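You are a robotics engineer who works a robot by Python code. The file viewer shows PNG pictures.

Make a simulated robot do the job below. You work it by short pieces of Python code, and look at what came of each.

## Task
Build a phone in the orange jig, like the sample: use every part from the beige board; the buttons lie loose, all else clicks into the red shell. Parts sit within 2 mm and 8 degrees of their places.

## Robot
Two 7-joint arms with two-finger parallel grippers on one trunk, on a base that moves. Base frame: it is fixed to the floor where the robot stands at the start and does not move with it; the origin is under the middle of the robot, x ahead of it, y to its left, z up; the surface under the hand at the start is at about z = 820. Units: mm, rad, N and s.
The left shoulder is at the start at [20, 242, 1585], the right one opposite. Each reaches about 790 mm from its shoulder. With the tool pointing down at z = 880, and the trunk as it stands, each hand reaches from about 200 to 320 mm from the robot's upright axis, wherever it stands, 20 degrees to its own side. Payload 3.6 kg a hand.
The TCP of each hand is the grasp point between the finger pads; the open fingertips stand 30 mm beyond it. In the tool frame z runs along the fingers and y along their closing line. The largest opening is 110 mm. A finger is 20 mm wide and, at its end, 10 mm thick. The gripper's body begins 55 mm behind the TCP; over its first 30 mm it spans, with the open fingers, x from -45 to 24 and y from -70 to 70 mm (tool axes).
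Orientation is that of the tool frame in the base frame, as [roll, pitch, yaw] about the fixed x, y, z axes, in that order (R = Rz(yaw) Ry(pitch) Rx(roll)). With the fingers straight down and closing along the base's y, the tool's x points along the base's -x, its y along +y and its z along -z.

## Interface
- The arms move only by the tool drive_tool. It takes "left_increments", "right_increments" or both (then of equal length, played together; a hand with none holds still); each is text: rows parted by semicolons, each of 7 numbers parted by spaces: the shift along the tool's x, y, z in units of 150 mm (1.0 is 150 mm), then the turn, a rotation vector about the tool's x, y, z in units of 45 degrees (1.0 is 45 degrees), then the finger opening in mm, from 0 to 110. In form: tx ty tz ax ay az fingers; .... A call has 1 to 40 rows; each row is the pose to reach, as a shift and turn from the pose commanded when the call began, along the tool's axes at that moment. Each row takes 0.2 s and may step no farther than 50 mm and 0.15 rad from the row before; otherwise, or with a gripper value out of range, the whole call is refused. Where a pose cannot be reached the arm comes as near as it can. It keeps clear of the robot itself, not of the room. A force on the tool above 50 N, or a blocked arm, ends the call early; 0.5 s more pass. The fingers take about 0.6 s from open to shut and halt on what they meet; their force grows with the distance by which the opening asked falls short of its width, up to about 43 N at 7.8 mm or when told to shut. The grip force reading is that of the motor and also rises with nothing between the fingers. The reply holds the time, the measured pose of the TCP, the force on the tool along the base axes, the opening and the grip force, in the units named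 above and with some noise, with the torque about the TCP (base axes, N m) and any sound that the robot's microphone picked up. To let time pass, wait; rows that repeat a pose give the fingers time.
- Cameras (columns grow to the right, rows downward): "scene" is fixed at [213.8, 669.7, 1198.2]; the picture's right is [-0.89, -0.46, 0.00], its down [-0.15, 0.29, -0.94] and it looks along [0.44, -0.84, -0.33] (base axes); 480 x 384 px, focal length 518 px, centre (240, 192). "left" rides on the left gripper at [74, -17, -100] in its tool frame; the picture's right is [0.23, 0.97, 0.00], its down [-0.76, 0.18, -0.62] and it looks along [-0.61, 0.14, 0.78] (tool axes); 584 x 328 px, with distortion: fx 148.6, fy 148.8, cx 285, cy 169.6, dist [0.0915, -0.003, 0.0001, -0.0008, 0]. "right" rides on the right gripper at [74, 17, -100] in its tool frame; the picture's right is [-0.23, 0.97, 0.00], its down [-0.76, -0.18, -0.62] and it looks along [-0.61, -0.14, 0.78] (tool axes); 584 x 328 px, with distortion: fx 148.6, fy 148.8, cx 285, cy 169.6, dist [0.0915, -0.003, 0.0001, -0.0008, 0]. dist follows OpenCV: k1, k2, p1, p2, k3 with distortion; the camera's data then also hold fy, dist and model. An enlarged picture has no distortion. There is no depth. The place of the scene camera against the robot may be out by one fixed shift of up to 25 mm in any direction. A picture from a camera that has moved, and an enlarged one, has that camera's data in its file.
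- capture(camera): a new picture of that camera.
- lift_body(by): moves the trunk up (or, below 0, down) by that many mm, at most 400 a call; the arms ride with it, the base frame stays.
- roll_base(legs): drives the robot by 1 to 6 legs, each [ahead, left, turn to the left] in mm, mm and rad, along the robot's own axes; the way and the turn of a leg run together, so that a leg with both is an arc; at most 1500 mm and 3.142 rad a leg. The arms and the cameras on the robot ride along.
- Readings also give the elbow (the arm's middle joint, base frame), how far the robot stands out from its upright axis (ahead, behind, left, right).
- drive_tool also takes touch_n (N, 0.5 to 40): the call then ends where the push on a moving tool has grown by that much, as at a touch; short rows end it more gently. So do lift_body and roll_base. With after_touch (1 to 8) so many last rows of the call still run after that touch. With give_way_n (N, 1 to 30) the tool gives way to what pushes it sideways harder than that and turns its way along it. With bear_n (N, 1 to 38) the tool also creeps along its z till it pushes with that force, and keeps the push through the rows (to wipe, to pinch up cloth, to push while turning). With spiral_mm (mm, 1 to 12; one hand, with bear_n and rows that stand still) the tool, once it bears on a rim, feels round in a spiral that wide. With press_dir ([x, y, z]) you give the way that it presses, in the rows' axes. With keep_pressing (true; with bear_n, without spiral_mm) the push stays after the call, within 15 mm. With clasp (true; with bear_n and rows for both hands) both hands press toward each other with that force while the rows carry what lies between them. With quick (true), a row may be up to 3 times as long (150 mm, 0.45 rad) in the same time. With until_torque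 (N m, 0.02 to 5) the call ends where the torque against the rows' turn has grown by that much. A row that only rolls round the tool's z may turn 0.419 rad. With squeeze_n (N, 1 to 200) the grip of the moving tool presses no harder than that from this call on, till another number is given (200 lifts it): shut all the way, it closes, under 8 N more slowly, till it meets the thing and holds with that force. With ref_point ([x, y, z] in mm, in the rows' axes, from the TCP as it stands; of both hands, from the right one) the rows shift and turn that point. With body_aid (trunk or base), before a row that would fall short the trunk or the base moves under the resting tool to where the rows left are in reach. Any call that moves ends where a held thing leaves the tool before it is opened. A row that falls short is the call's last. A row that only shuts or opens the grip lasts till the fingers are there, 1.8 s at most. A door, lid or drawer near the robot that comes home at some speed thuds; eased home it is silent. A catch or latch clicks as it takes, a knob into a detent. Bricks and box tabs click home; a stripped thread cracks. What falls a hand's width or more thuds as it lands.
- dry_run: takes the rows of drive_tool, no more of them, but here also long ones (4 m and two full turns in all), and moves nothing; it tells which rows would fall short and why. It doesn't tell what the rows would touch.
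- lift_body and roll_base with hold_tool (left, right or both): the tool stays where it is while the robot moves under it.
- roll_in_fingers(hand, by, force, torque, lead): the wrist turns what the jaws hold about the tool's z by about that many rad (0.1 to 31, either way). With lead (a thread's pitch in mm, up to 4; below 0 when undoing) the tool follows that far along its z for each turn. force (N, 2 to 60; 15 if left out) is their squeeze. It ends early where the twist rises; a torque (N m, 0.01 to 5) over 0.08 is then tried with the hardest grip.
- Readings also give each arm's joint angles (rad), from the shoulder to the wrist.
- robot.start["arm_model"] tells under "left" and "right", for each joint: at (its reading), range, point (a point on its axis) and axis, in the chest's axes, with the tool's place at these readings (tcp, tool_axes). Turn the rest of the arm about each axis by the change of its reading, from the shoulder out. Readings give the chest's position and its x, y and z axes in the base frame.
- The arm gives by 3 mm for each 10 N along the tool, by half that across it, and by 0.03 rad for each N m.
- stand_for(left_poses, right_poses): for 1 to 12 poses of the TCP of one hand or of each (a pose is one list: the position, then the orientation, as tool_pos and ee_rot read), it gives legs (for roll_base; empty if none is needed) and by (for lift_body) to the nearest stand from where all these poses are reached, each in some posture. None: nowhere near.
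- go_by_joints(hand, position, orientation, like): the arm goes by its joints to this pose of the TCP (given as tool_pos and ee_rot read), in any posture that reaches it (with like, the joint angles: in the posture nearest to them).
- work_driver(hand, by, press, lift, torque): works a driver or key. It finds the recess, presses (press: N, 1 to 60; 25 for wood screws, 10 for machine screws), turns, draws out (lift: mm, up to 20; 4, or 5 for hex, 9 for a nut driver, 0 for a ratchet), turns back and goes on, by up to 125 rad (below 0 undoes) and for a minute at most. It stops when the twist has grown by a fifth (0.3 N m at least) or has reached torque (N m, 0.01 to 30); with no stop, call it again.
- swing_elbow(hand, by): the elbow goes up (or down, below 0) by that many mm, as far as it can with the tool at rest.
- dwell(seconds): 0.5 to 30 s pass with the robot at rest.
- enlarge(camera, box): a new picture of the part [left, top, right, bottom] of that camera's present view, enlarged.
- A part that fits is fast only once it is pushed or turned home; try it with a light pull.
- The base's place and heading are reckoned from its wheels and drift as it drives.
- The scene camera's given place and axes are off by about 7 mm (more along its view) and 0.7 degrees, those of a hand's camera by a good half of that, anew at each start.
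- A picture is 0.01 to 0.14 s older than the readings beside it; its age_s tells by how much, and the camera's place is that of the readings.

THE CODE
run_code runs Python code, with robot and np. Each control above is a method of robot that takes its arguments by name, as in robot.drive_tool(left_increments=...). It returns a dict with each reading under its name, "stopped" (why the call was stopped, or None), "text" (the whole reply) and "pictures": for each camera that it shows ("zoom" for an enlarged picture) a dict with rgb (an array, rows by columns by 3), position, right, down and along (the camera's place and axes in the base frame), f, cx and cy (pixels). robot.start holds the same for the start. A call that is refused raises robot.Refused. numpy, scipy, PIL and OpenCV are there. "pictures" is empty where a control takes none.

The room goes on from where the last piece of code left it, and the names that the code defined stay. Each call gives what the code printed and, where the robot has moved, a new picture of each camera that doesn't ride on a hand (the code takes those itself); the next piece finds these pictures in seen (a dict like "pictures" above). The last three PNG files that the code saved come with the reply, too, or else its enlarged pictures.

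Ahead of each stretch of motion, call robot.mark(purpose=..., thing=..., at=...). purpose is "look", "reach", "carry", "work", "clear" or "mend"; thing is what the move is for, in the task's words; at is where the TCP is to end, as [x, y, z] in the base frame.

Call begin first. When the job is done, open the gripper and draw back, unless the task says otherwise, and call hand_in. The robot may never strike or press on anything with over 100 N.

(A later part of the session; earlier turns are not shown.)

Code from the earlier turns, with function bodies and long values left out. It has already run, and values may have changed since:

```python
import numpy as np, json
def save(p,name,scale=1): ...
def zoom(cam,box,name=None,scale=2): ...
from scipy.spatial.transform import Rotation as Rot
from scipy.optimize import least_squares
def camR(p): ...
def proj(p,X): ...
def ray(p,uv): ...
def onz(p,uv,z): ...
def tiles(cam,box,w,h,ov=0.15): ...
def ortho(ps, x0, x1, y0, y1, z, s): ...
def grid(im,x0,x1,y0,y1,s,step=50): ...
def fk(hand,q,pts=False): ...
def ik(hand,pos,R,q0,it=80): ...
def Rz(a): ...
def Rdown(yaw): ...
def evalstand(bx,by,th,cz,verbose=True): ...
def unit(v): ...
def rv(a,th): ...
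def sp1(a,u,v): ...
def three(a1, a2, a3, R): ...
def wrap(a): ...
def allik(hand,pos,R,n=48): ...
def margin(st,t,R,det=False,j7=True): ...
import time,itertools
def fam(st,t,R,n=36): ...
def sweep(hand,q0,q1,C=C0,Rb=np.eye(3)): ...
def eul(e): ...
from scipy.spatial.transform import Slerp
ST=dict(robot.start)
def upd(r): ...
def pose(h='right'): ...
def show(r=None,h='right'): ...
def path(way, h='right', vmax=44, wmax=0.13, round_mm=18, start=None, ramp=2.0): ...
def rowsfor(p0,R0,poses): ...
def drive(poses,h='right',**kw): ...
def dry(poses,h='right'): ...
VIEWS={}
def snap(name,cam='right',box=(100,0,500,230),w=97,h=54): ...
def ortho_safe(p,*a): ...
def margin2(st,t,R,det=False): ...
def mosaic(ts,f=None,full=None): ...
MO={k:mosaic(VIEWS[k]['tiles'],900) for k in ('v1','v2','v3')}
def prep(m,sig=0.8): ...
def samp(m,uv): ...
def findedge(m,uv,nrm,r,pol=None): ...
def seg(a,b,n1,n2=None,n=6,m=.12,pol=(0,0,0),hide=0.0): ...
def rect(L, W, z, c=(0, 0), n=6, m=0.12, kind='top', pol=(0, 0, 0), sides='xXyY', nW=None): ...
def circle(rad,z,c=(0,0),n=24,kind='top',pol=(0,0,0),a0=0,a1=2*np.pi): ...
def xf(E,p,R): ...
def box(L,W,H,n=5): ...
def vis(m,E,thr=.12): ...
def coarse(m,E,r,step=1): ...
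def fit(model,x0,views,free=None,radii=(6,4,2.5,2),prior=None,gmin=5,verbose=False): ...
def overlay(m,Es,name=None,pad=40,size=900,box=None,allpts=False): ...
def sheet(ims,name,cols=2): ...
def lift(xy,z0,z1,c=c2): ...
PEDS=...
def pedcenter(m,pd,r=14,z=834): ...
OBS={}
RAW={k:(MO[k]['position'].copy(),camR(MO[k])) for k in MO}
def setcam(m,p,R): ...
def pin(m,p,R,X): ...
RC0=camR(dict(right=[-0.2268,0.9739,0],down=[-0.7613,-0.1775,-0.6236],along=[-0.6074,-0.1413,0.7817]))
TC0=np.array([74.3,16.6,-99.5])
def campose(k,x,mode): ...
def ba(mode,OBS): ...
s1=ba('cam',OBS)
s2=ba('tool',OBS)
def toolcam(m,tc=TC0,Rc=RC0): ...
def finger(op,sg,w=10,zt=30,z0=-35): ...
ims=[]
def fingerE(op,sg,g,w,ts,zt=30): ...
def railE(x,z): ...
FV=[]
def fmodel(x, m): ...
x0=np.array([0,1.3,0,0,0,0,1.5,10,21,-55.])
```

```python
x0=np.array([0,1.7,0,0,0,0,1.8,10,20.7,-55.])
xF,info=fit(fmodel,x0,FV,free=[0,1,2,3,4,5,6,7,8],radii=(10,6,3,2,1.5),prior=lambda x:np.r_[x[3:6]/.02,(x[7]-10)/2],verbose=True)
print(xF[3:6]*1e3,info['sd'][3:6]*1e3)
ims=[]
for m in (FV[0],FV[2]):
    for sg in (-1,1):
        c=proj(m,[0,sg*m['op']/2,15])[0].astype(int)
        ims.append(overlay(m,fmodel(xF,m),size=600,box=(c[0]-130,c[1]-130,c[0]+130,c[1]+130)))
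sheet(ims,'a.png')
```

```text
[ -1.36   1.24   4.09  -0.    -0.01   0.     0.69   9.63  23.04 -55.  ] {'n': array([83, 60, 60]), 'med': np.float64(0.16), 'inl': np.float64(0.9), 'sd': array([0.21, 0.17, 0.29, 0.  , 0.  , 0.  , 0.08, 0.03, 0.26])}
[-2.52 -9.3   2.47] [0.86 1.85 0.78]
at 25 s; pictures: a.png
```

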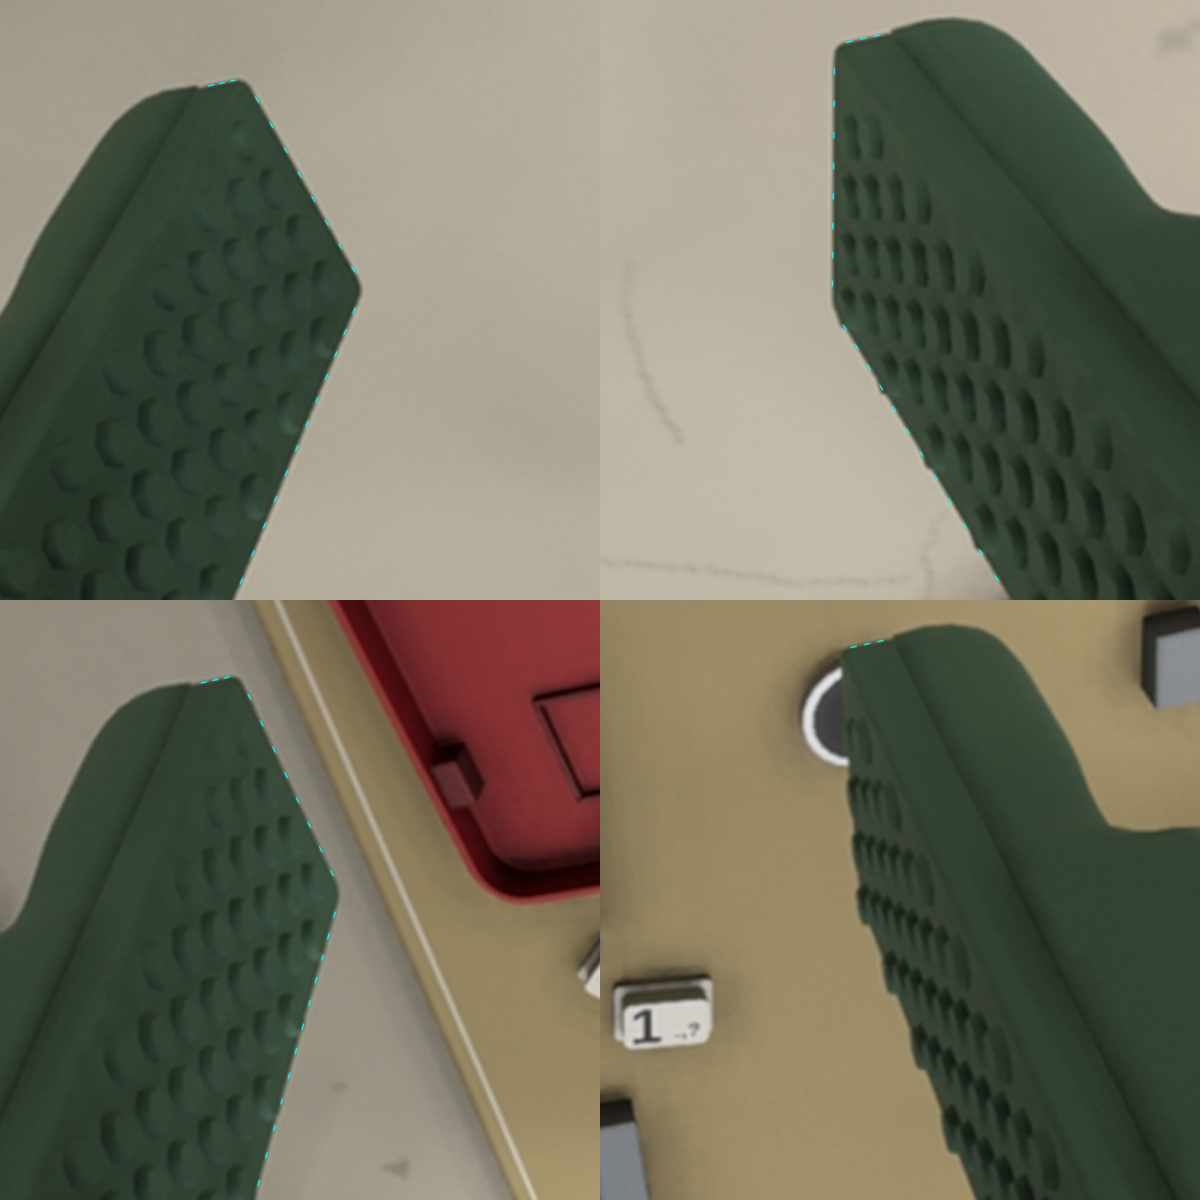

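```python
HV=['v1','v2','v3']
def toolpose(k,mode):
    if mode=='cam':
        p,R=RAW[k]; Rt=R@RC0.T; return p-Rt@TC0,Rt
    return VIEWS[k]['pose']
def ba2(mode,OBS,HV,sp=.7,sr=.001):
    n=len(PEDS); nv=len(HV); x0=np.r_[xF[:6],np.zeros(12),834,np.array(PEDS)[:,:2].ravel(),np.zeros(6*nv)]
    def cams(x):
        C={'scene':campose('scene',x,mode),'start':campose('start',x,mode)}
        for i,k in enumerate(HV):
            e=x[19+2*n+6*i:25+2*n+6*i]; pt,Rt=toolpose(k,mode); pt=pt+e[:3]; Rt=Rot.from_rotvec(e[3:]).as_matrix()@Rt
            C[k]=(pt+Rt@(TC0+x[:3]),Rt@Rot.from_rotvec(x[3:6]).as_matrix()@RC0)
        return C
    def res(x):
        X=np.c_[x[19:19+2*n].reshape(-1,2),np.full(n,x[18])]; C=cams(x)
        o=[(pin(MO[k],*C[k],X[j])[0]-uv)/.25 for (k,j),uv in OBS.items()]
        return np.r_[np.concatenate(o),(x[:3]-xF[:3])/.4,(x[3:6]-xF[3:6])/[.0015,.003,.0015],x[6:9]/20,x[9:12]/.012,x[12:15]/[6,6,1],x[15:18]/[.002,.002,.02],(x[19:19+2*n]-x0[19:19+2*n])/30,(x[19+2*n:].reshape(-1,6)/([sp]*3+[sr]*3)).ravel()]
    s=least_squares(res,x0,loss='soft_l1',x_scale='jac'); r=s.fun[:2*len(OBS)].reshape(-1,2)*.25
    print(mode,'cost %.1f'%s.cost,'he',s.x[:3],s.x[3:6]*1e3,'scene',s.x[6:9],s.x[9:12]*1e3,'start',s.x[12:15],s.x[15:18]*1e3,'z',s.x[18])
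    print({k:float(np.round(np.sqrt((r[[i for i,kk in enumerate(OBS) if kk[0]==k]]**2).mean()),2)) for k in MO if any(kk[0]==k for kk in OBS)})
    print(s.x[19+2*n:].reshape(-1,6)*[1,1,1,1e3,1e3,1e3])
    return s,cams(s.x)
s1,C1=ba2('cam',OBS,HV); s2,C2=ba2('tool',OBS,HV)
```

```text
cam cost 14.6 he [-1.35  1.2   4.1 ] [-1.76 -5.82  2.81] scene [-5.43 19.1   4.4 ] [-4.13 -4.27  8.75] start [ 0.86  1.9  -0.15] [ 0.11 -0.58  5.  ] z 833.1521451702117
{'v1': 0.08, 'v2': 0.11, 'v3': 0.11, 'start': 0.17, 'scene': 0.08}
[[-0.05 -0.26 -0.13  0.46  0.11 -0.68]
 [ 0.4  -0.02  1.21 -0.29  0.25  0.05]
 [-0.33  0.2  -0.51 -0.42 -1.81  0.41]]
tool cost 13.0 he [-1.31  1.23  4.1 ] [-2.04 -5.8   2.82] scene [-7.38 22.68  4.81] [-4.   -4.33  8.78] start [-0.07  2.69 -0.45] [ 0.25 -0.99  3.94] z 832.0909918754895
{'v1': 0.07, 'v2': 0.11, 'v3': 0.11, 'start': 0.17, 'scene': 0.08}
[[-0.17 -0.03  0.06  0.2   0.19 -0.42]
 [ 0.52  0.46 -0.17 -0.44 -0.09  0.26]
 [-0.24 -0.56  0.33 -0.11 -0.46 -0.  ]]
at 25 s; pictures: none, as the robot has not moved
```

```python
x0=xF.copy(); x0[3:6]=[-.0022,-.0062,.0027]
xF2,info=fit(fmodel,x0,FV,free=[0,1,2,6,7,8],radii=(3,2,1.5),verbose=True)
xF=xF2
s2,C2=ba2('tool',OBS,HV)
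TC=TC0+s2.x[:3]; RC=Rot.from_rotvec(s2.x[3:6]).as_matrix()@RC0
for k in MO: setcam(MO[k],*C2[k])
SC=C2['scene']; ZP=s2.x[18]
for j in range(len(PEDS)): PEDS[j][:2]=s2.x[19+2*j:21+2*j]
def P6(x): return np.array(x[:3]),Rot.from_euler('xyz',x[3:6]).as_matrix()
def rrect(L,W,r,z,n=14,nW=6,kind='top',nc=3,c=(0,0),pol=(0,0,0)):
    E=[rect(L,W,z,c,n=n,nW=nW,m=r+.6,kind=kind,pol=pol)]
    if nc:
        for i,(a,b) in enumerate(((1,1),(-1,1),(-1,-1),(1,-1))):
            E.append(circle(r,z,(c[0]+a*(L/2-r),c[1]+b*(W/2-r)),nc,kind,pol,i*np.pi/2,(i+1)*np.pi/2))
    return np.vstack(E)
def shellrim(d):
    L,W,t,r,H=d
    return np.vstack([rrect(L,W,r,0),rrect(L-2*t,W-2*t,r-t,0),rrect(L,W,r,-H,kind='foot',nc=0)])
mshell=lambda x,m: xf(shellrim(x[6:11]),*P6(x))
xs=np.array([767.5,-241,842.5,np.radians(11),0,np.radians(93),128,56,1.7,8,13])
V=[MO[k] for k in ('v2','v3','v1','start','scene')]
sheet([overlay(m,mshell(xs,m),size=600) for m in V],'a.png',3)
```

```text
[ -1.73   1.3    3.91  -0.    -0.01   0.     0.68   9.66  22.75 -55.  ] {'n': array([83, 59, 58]), 'med': np.float64(0.19), 'inl': np.float64(0.9), 'sd': array([0.11, 0.02, 0.19, 0.08, 0.02, 0.13])}
tool cost 12.5 he [-1.67  1.29  3.91] [-1.95 -5.59  3.07] scene [-6.97 22.83  4.97] [-3.99 -4.32  8.5 ] start [-0.34  3.04 -0.5 ] [ 0.33 -1.19  3.93] z 832.3495004611923
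{'v1': 0.08, 'v2': 0.11, 'v3': 0.11, 'start': 0.17, 'scene': 0.08}
[[-0.2  -0.04  0.04  0.25  0.18 -0.47]
 [ 0.53  0.47 -0.16 -0.39 -0.07  0.27]
 [-0.22 -0.56  0.37 -0.04 -0.41  0.02]]
at 25 s; pictures: a.png
```

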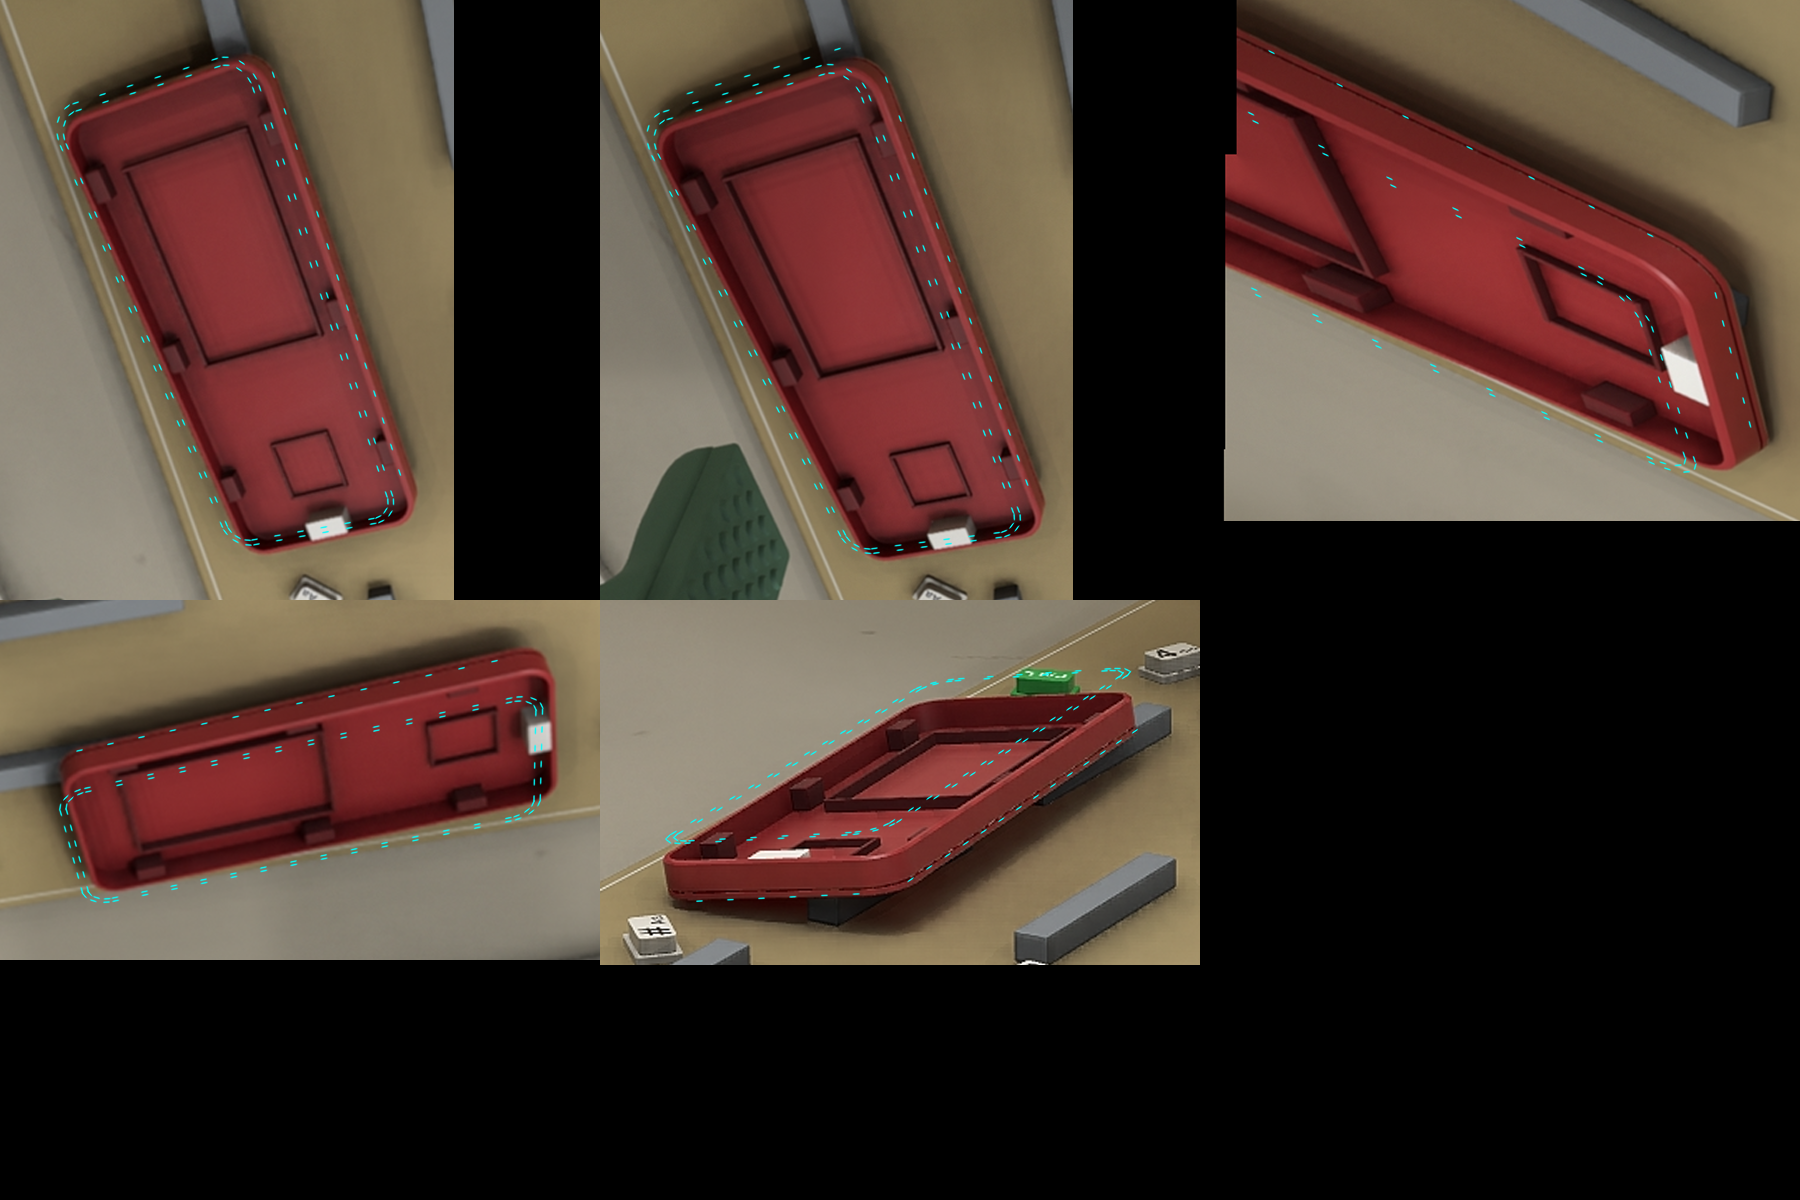

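```python
def escore(model,x,views,d=1.2):
    s=0
    for m in views:
        E=model(x,m); ok,uv,nr=vis(m,E)
        if ok.sum()<4: continue
        uv=uv[ok]; nr=nr[ok]; pol=E[ok,12:15]; pn=np.linalg.norm(pol,axis=1)
        a=samp(m,np.stack([uv+d*nr,uv-d*nr])); dd=a[0]-a[1]
        g=np.where(pn>0,np.maximum((dd*(pol/np.maximum(pn,1e-9)[:,None])).sum(-1),0),np.linalg.norm(dd,axis=-1))
        s+=np.sqrt(np.minimum(g,80)).mean()
    return s
def cem(model,x0,sd,views,it=22,n=110,seed=0,d0=4):
    rng=np.random.default_rng(seed); x=np.array(x0,float); sd=np.array(sd,float); f=sd>0; C=np.diag(sd[f]**2)
    for i in range(it):
        X=np.tile(x,(n,1)); X[:,f]=rng.multivariate_normal(x[f],C,n)
        d=max(1.2,d0*(1-i/(it*.7)))
        s=np.array([escore(model,y,views,d) for y in X]); k=np.argsort(-s)[:n//7]
        dv=X[k][:,f]-x[f]; C=.45*C+.55*dv.T@dv/len(k); x=X[k].mean(0)
    return x
t0=time.time()
xs=cem(mshell,[765,-239.5,839.5,np.radians(11),0,np.radians(93),128,55,1.7,8,10],[1.5,1.5,1.5,.03,.005,.01,1.5,1.5,0,0,1],V)
print(xs,time.time()-t0)
xs,info=fit(mshell,xs,V,radii=(3,2,1.5,1.5),verbose=True); print(np.degrees(xs[3:6]))
sheet([overlay(m,mshell(xs,m),size=700,pad=15) for m in (V[1],V[2],V[3],V[4])],'a.png',2)
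```

```text
[ 765.03 -237.46  839.12    0.16   -0.01    1.65  130.1    58.2     1.7     8.      8.09] 12.739177942276001
[ 764.99 -237.37  839.27    0.15   -0.01    1.65  130.29   57.99    1.68    8.21    8.1 ] {'n': array([111, 110,  46,  99,  90]), 'med': np.float64(0.27), 'inl': np.float64(0.96), 'sd': array([0.03, 0.02, 0.04, 0.  , 0.  , 0.  , 0.07, 0.07, 0.03, 0.14, 0.06])}
[ 8.55 -0.8  94.57]
at 25 s; pictures: a.png
```

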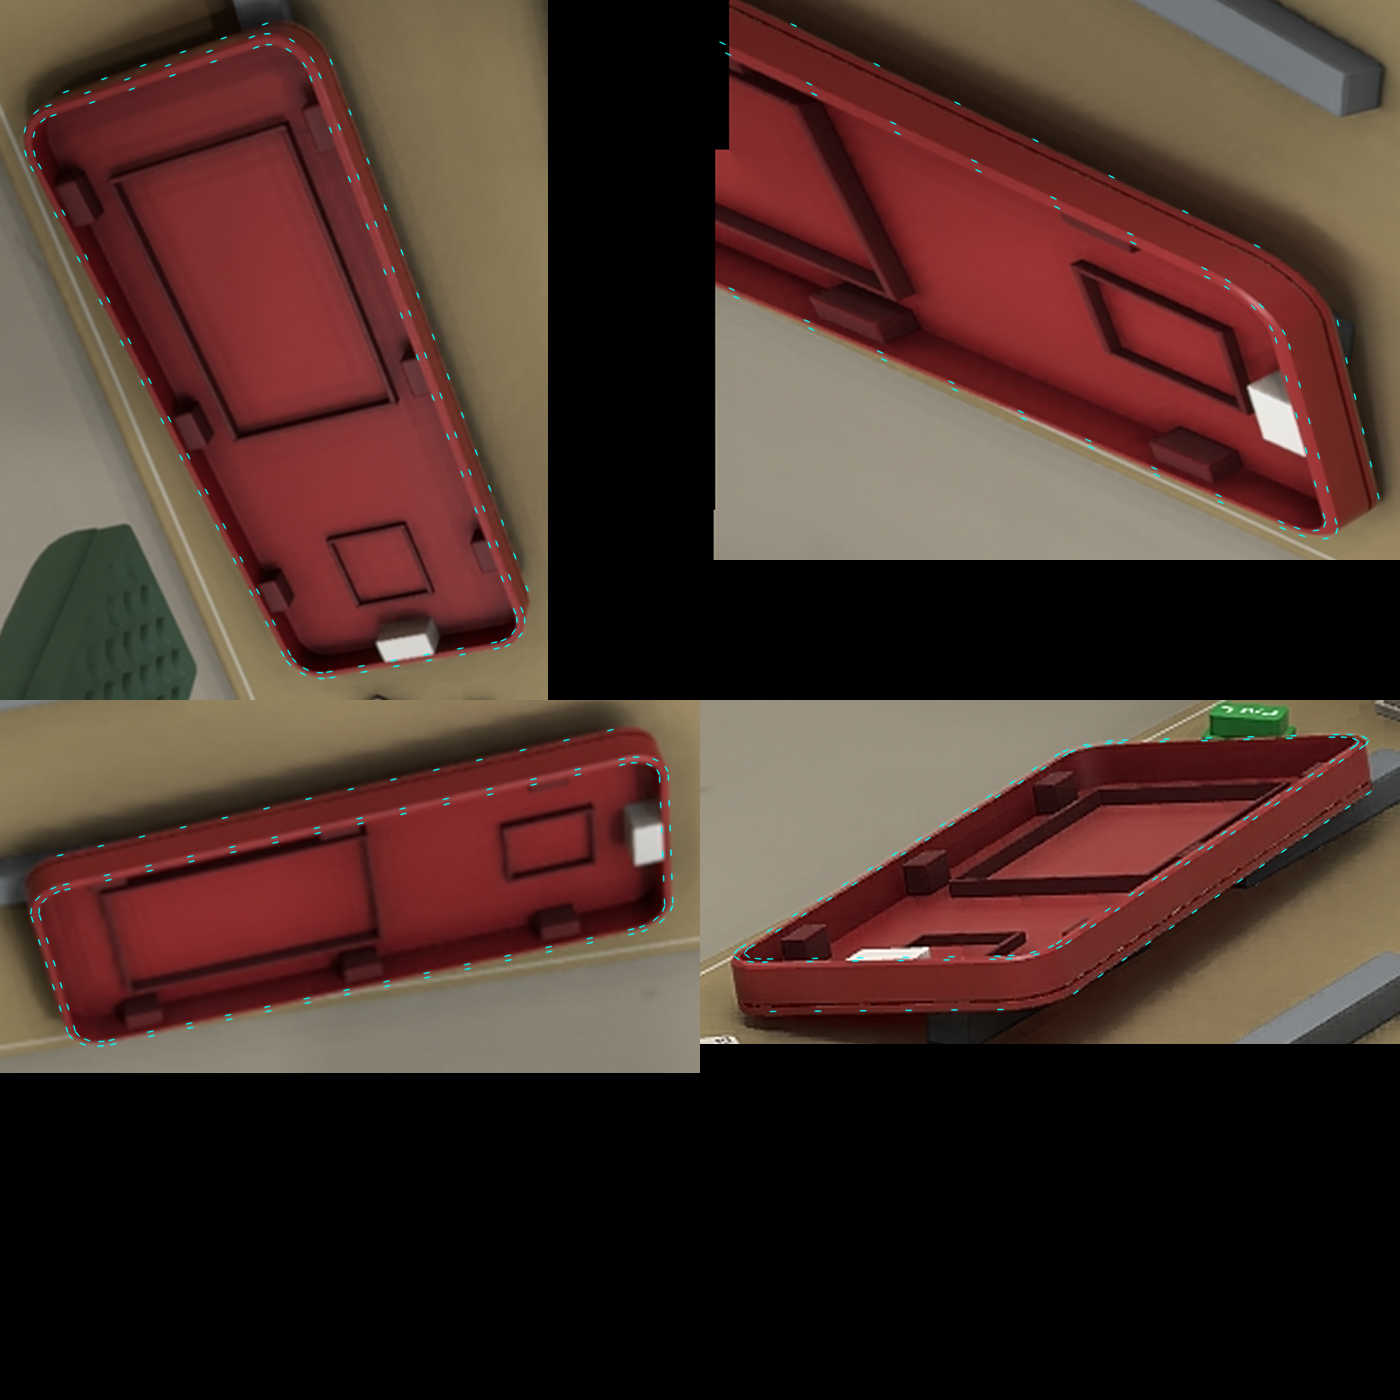

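```python
def look(name=None,box=(130,20,470,215),h='right'):
    t0=time.time(); ts=tiles('right',list(box),97,54); m=mosaic(ts,900)
    p,R=pose(); m['raw']=(m['position'].copy(),camR(m)); m['tool']=(p,R); m['op']=ST['right_opening']
    setcam(m,p+R@TC,R@RC)
    Rt=m['raw'][1]@RC0.T; m['dcam']=m['raw'][0]-Rt@TC0-p
    if name: MO[name]=m; RAW[name]=m['raw']; VIEWS[name]=dict(pose=(p,R))
    return m
def scene(box):
    m=mosaic(tiles('scene',list(box),80,64)); return setcam(m,*SC)
def boxof(X,pad=6):
    m=setcam(dict(f=517.8,cx=240,cy=192),*SC); uv=proj(m,X); b=np.r_[uv.min(0)-pad,uv.max(0)+pad]
    c=(b[:2]+b[2:])/2; s=np.maximum((b[2:]-b[:2])/2,[40,32]); c=np.clip(c,s,[480,384]-s)
    return np.r_[c-s,c+s].round().astype(int).tolist()
FLIP=np.array([[-1,0,0],[0,1,0],[0,0,-1.]])   # tool axes in a part's frame: camera toward the part's -x
TIP=30.
def graspPose(pp,Rp,depth,G=FLIP,off=(0,0)):
    return pp+Rp@np.array([off[0],off[1],TIP-depth]),Rp@G
SH=xs[6:11].copy()
pp,Rp=P6(xs); g,Rg=graspPose(pp,Rp,5.5)
pre=g+Rp[:,2]*35
P=path([(pre,Rg,67)]); print(len(P),dry(P))
robot.mark(purpose='reach',thing='red shell',at=g.round(1).tolist())
drive(P); show(); print(pre,Rot.from_matrix(Rg).as_euler('xyz').round(3).tolist())
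t0=time.time(); m=look('v4',box=(60,0,540,215)); print(time.time()-t0,m['dcam'])
x4,info=fit(mshell,xs,[m],free=range(6),radii=(10,6,3,2),verbose=True); print(x4[:3]-xs[:3],np.degrees(x4[3:6]-xs[3:6]))
overlay(m,mshell(x4,m),'a.png',size=1200,pad=150);
```

```text
5 every row is in reach
t 26.1 stop None pos [774.2, -237.1, 898.7] rot [2.996, 0.016, -1.49] F [0.9, 0.0, -0.3] M [-0.06, -0.02, -0.01] open 68.5 gf 0.1 q [0.086, 0.99, -0.185, 1.246, 1.628, -1.71, -0.702] elb [545.0, -332.3, 1181.4]
   > right joints allow a turn about the tool's z of: [3.665, -2.269]
   > stops so far: 1
[ 773.87 -237.49  898.11] [2.992, 0.014, -1.491]
10.11982798576355 [-1.77 -0.72 -0.42]
[ 765.85 -236.6   840.4     0.15   -0.01    1.65  130.29   57.99    1.68    8.21    8.1 ] {'n': array([94]), 'med': np.float64(0.25), 'inl': np.float64(0.88), 'sd': array([0.03, 0.02, 0.11, 0.01, 0.  , 0.  ])}
[0.87 0.78 1.13] [0.26 0.25 0.  ]
at 26 s; pictures: scene, a.png
```

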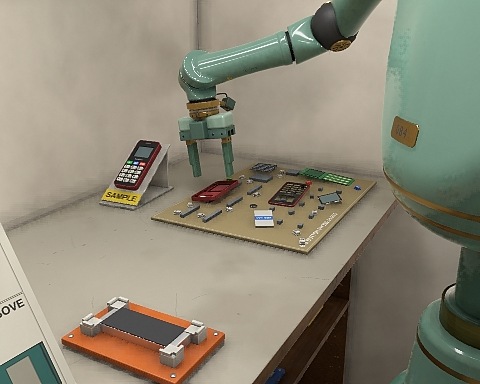

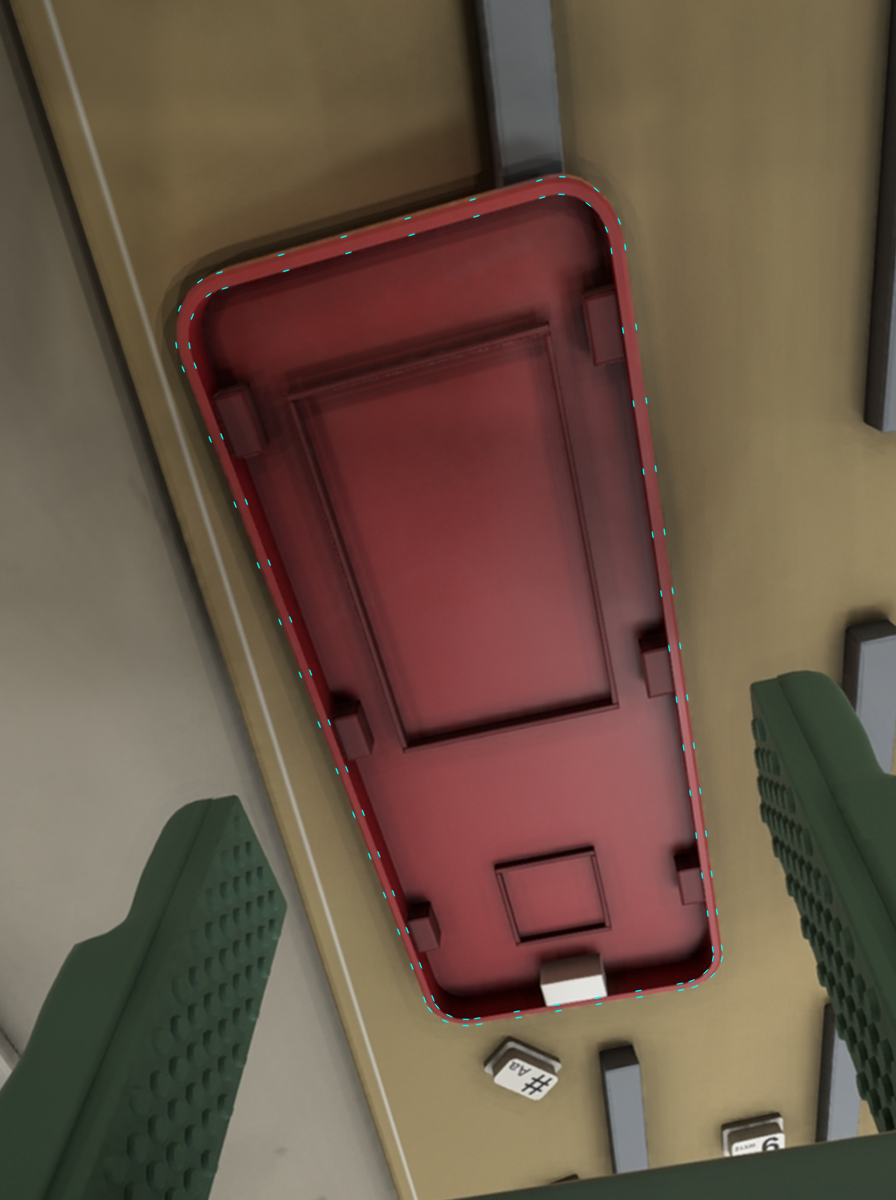

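```python
_path=path
def path(way,h='right',**k):
    # opening goes in steps: each stretch takes its own opening at once
    P=_path([(p,R,i+1.) for i,(p,R,f) in enumerate(way)],h,start=(*(k.pop('start',None) or pose(h))[:2],0.),**k)
    return [(p,R,way[min(max(int(np.ceil(s-1e-6))-1,0),len(way)-1)][2]) for p,R,s in P]
pp,Rp=P6(x4); g,Rg=graspPose(pp,Rp,5.5)
P=path([(g,Rg,67)],vmax=15)
drive(P+[(g,Rg,67)]); show(); print(g)
m=look('v5',box=(60,0,540,215)); x5,info=fit(mshell,x4,[m],free=range(6),radii=(8,5,3,2),verbose=True); print(m['dcam'],x5[:3]-xs[:3])
p,R=pose(); print('shell in tool',R.T@(x5[:3]-p),np.degrees(Rot.from_matrix((P6(x5)[1]@FLIP).T@R).as_rotvec()))
overlay(m,mshell(x5,m),'a.png',size=900,pad=150);
sm=scene(boxof(mshell(xs,0)[:,:3])); save(sm,'b.png',2)
```

```text
t 27.4 stop None pos [768.9, -237.3, 864.6] rot [2.988, 0.013, -1.492] F [1.6, -0.4, -0.8] M [0.0, 0.0, -0.02] open 68.5 gf 0.0 q [0.124, 0.918, -0.215, 1.138, 1.548, -1.646, -0.78] elb [540.9, -316.5, 1164.6]
   > right joints allow a turn about the tool's z of: [3.665, -2.094]
   > stops so far: 1
[ 769.61 -236.53  864.61]
[ 766.21 -236.98  839.69    0.16   -0.01    1.65  130.29   57.99    1.68    8.21    8.1 ] {'n': array([67]), 'med': np.float64(0.25), 'inl': np.float64(0.82), 'sd': array([0.03, 0.02, 0.08, 0.  , 0.  , 0.  ])}
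[-0.08 -0.43  0.07] [1.22 0.39 0.41]
shell in tool [-0.2  -1.19 25.03] [ 0.57 -0.12 -0.  ]
at 27 s; pictures: scene, a.png, b.png
```

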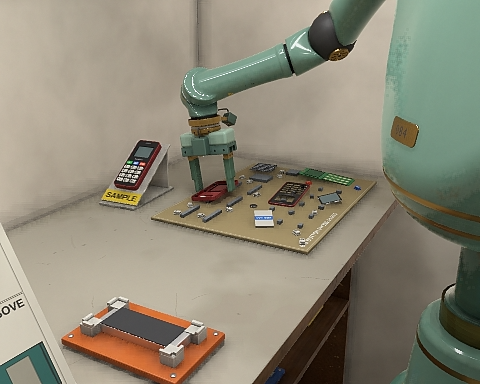

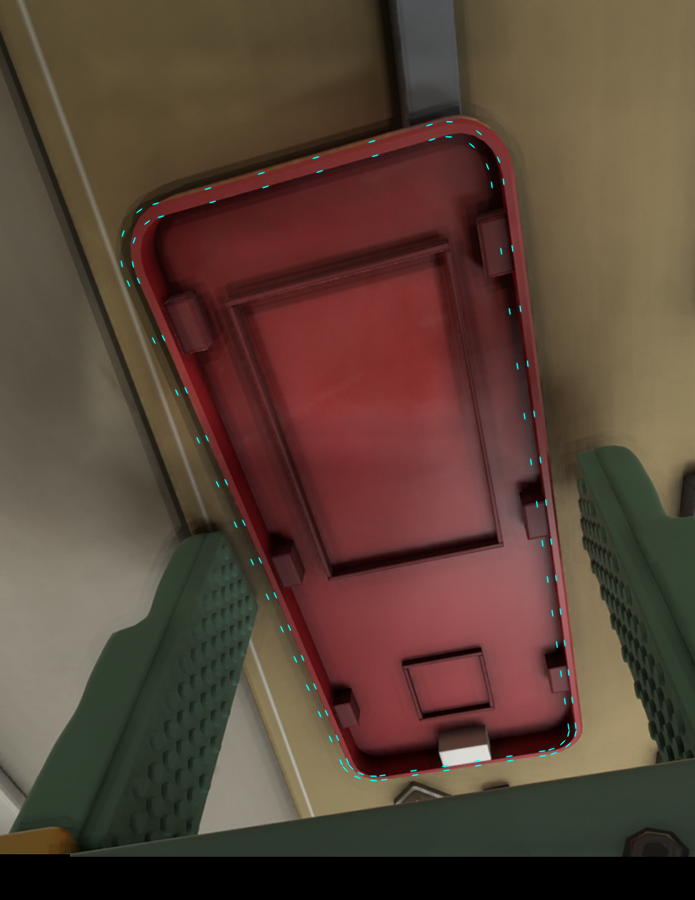

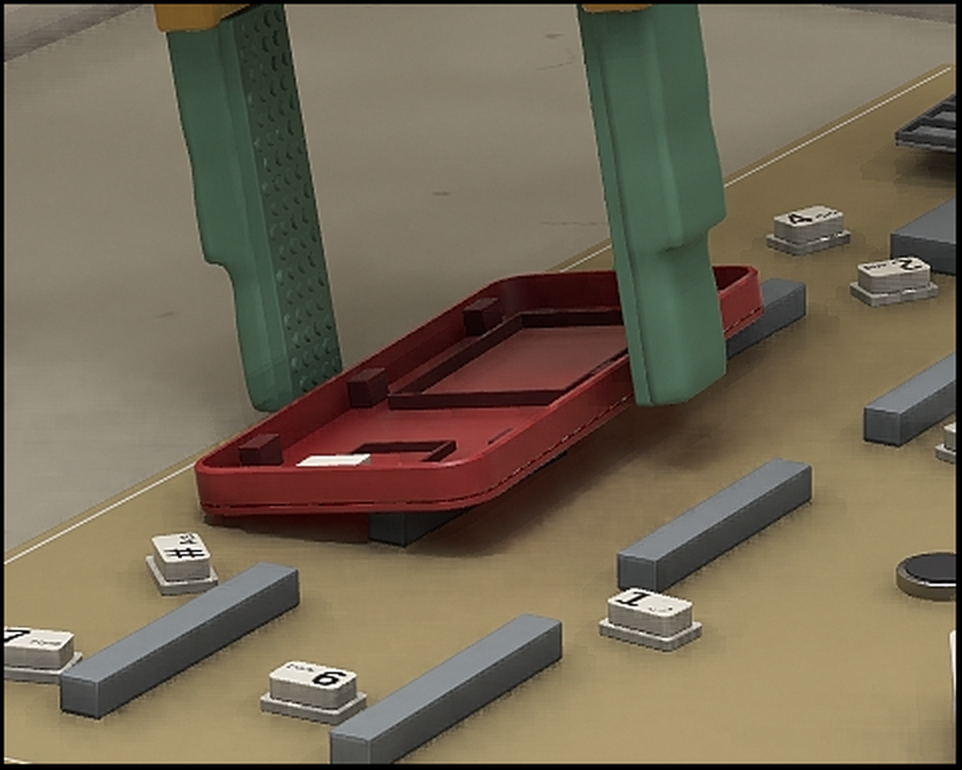

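```python
def shellrim(d):
    L,W,t,r,H=d
    return np.vstack([rrect(L,W,r,0,pol=(0,1,.8)),rrect(L-2*t,W-2*t,r-t,0,pol=(1,.5,.5)),rrect(L,W,r,-H,kind='foot',nc=0)])
x5,info=fit(mshell,xs,[m],free=range(6),radii=(10,6,3,2),verbose=True); print(x5[:3]-xs[:3])
p,R=pose(); print('shell in tool',R.T@(x5[:3]-p),np.degrees(Rot.from_matrix((P6(x5)[1]@FLIP).T@R).as_rotvec()))
drive([(p,R,0)],squeeze_n=15); show()
robot.mark(purpose='carry',thing='red shell',at=[568,258,872])
p,R=pose()
drive(path([(p+[0,0,45],R,0)],vmax=25)); show()
m=look('v6',box=(60,0,540,215))
def inhand(model,x_tool,m,free=range(6),radii=(10,6,3,2),**k):
    tm=toolcam(m,TC,RC); return fit(model,x_tool,[tm],free=free,radii=radii,**k),tm
def X6(p,R): return np.r_[p,Rot.from_matrix(R).as_euler('xyz')]
# work in a flipped tool frame (z up) so that angles stay small
def handcam(m): 
    d=toolcam(m,FLIP@TC,FLIP@RC); return d
hm=handcam(m); xh,info=fit(mshell,np.r_[0,.3,-25,0,0,0,SH],[hm],free=range(6),radii=(10,6,3,2),verbose=True); print(np.degrees(xh[3:6]))
overlay(hm,mshell(xh,m),'a.png',size=900,pad=100);
```

```text
[ 764.63 -237.15  840.22    0.15   -0.01    1.65  130.29   57.99    1.68    8.21    8.1 ] {'n': array([87]), 'med': np.float64(0.28), 'inl': np.float64(0.89), 'sd': array([0.03, 0.02, 0.07, 0.  , 0.  , 0.  ])}
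[-0.36  0.22  0.95]
shell in tool [-0.17  0.47 24.74] [-0.21 -0.2  -0.03]
t 28.7 stop None pos [768.6, -237.8, 864.5] rot [2.986, 0.013, -1.494] F [-1.5, -0.3, 1.4] M [0.01, -0.03, 0.01] open 57.2 gf 12.1 q [0.124, 0.918, -0.215, 1.136, 1.55, -1.648, -0.78] elb [540.1, -318.2, 1165.7]
   > right joints allow a turn about the tool's z of: [3.665, -2.094]
   > stops so far: 1
t 29.9 stop None pos [769.1, -237.9, 909.3] rot [2.988, 0.011, -1.492] F [0.8, -0.2, -0.3] M [-0.02, -0.03, 0.03] open 57.2 gf 12.2 q [0.058, 1.025, -0.182, 1.302, 1.667, -1.726, -0.656] elb [544.4, -338.3, 1188.3]
   > right joints allow a turn about the tool's z of: [3.665, -2.269]
   > stops so far: 1
[  0.56  -0.14 -24.69  -0.01   0.    -0.   130.29  57.99   1.68   8.21   8.1 ] {'n': array([95]), 'med': np.float64(0.34), 'inl': np.float64(0.87), 'sd': array([0.02, 0.02, 0.07, 0.  , 0.  , 0.  ])}
[-0.32  0.15 -0.03]
at 30 s; pictures: scene, a.png
```

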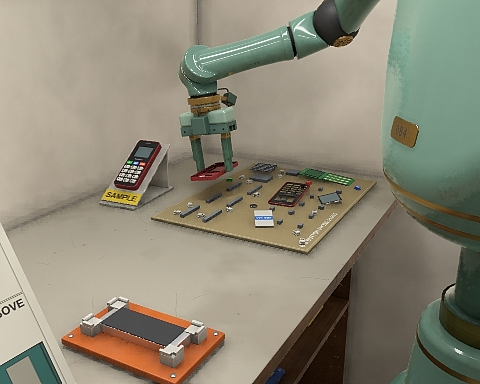

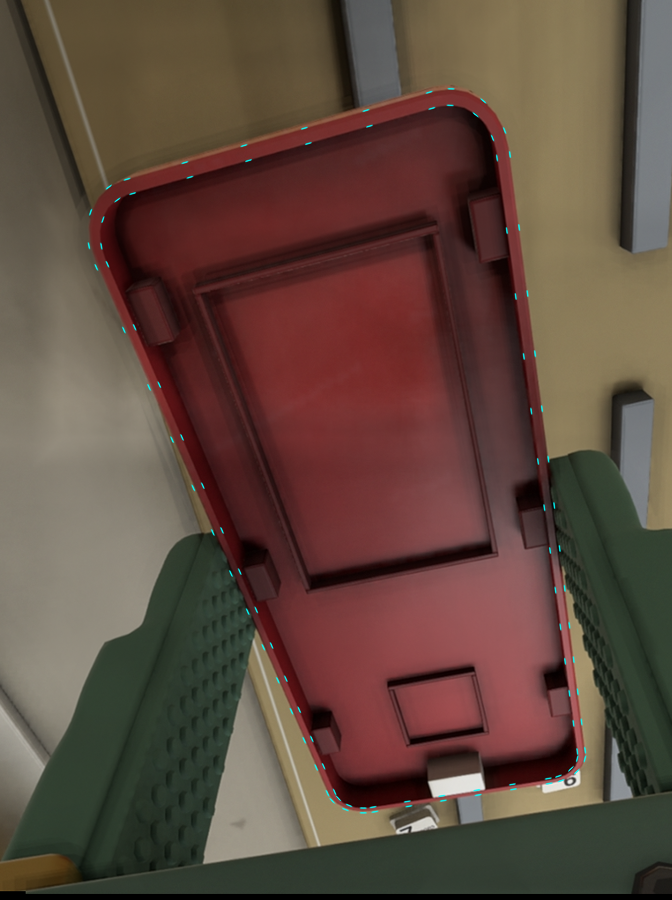

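```python
XH=xh.copy()
JS=scene([55,285,235,384]); MO['jigscene']=JS
b=(470,680,190,330)
A=np.array(grid(ortho(JS,*b,828,4),*b,4,20)); B=np.array(grid(ortho(JS,*b,843,4),*b,4,20)); C=np.array(grid(ortho(MO['v1'],*b,828,4),*b,4,20))
sheet([A,B,C],'a.png',3); save(JS,'b.png',1.4); print(JS['rgb'].shape)
```

```text
(595, 1081, 3)
at 30 s; pictures: a.png, b.png
```

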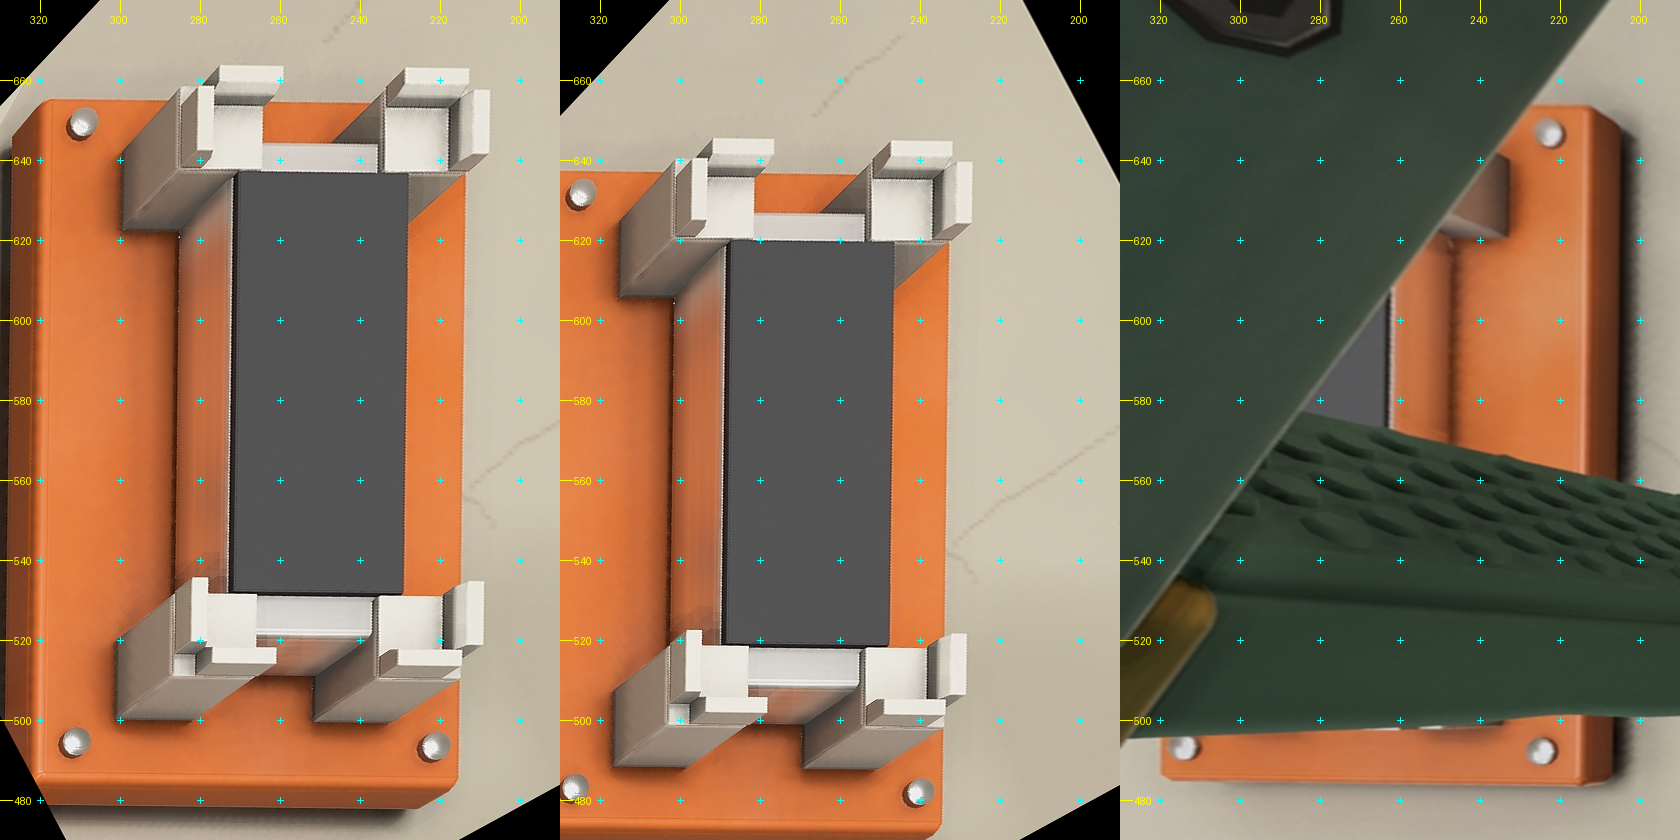

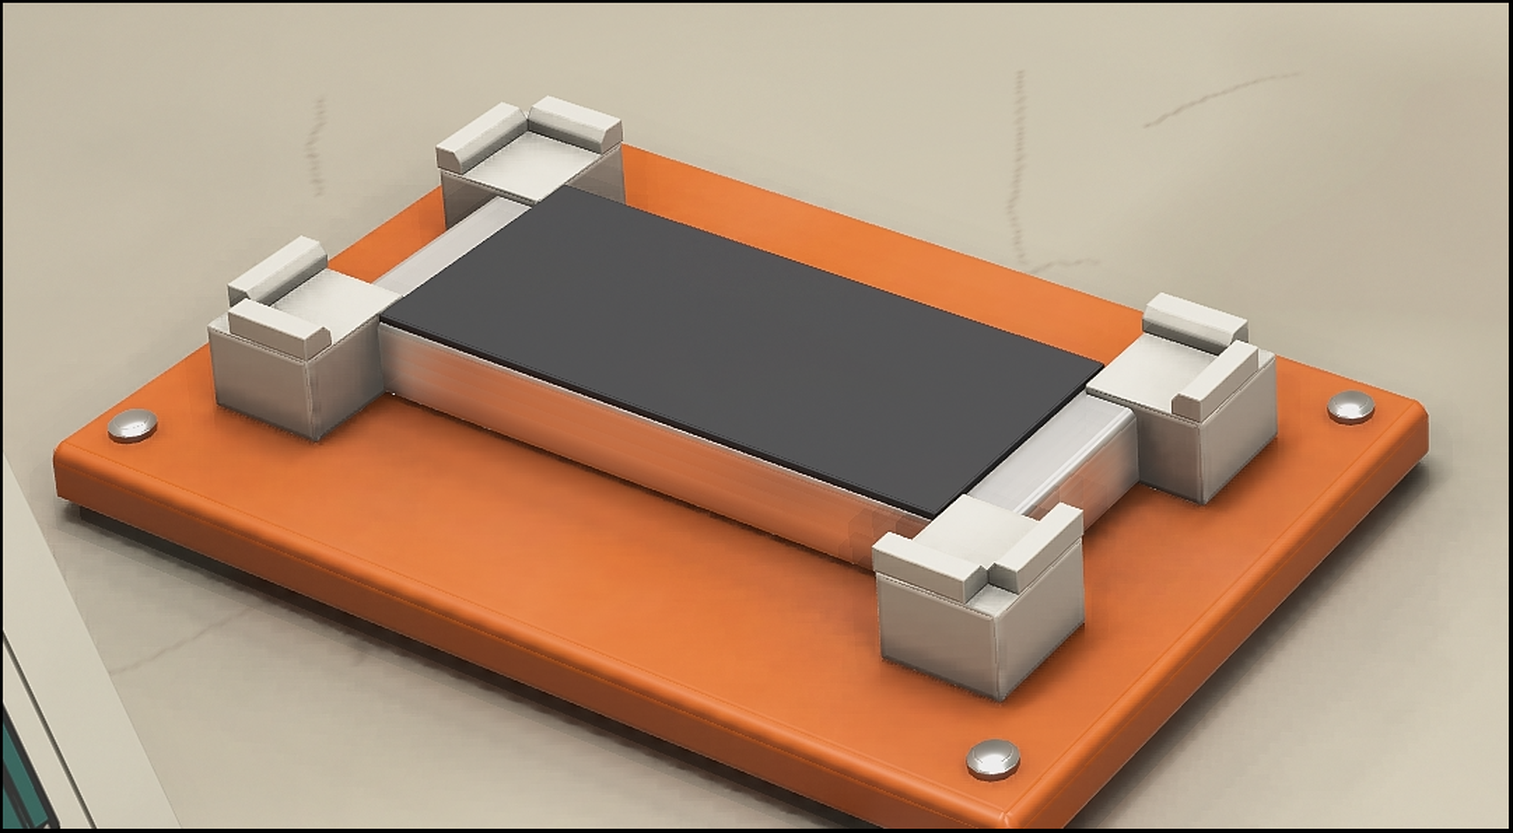

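```python
def toolfor(pp,Rp,xh):
    # tool pose that puts the held part (pose xh in the flipped tool frame) at pp,Rp
    ph,Rh=P6(xh); Rf=Rp@Rh.T; return np.array(pp)-Rf@ph,Rf@FLIP
JY=np.radians(-.5)
pt,Rt=toolfor([569.7,267.8,872],Rz(JY),XH)
p,R=pose()
mid=Slerp([0,1],Rot.from_matrix([R,Rt]))([.1,.92]).as_matrix()
P=path([(p+(pt-p)*.1+[0,0,22],mid[0],0),(p+(pt-p)*.92+[0,0,28],mid[1],0),(pt,Rt,0)])
print(len(P),dry(P),pt)
```

```text
16 every row is in reach [569.07 267.8  896.69]
at 30 s; pictures: scene
```

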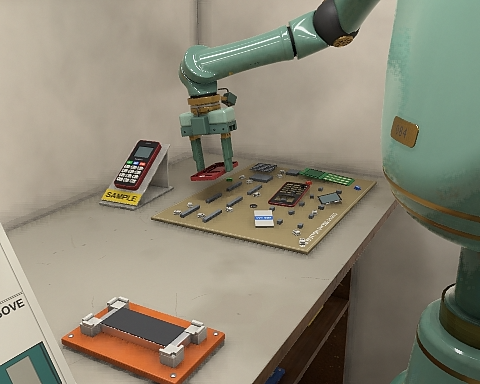

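```python
drive(P); show(); print(ST['chest position'])
m=look('j1',box=(60,0,540,215)); print(m['dcam'])
sm=scene([55,255,235,384]); MO['j1s']=sm
save(m,'a.png',.55); save(sm,'b.png',1.2)
```

```text
t 33.5 stop None pos [568.3, 268.4, 896.0] rot [3.141, 0.003, 3.139] F [0.0, 0.7, 0.5] M [0.01, 0.01, -0.02] open 57.2 gf 12.1 q [0.627, -0.016, -0.834, 1.171, 1.045, -1.946, 2.018] elb [502.9, -10.2, 1105.7]
   > right joints allow a turn about the tool's z of: [1.047, -5.061]
   > stops so far: 1
[206.8, 39.4, 1355.2]
[ 0.52  0.42 -0.61]
at 33 s; pictures: scene, a.png, b.png
```

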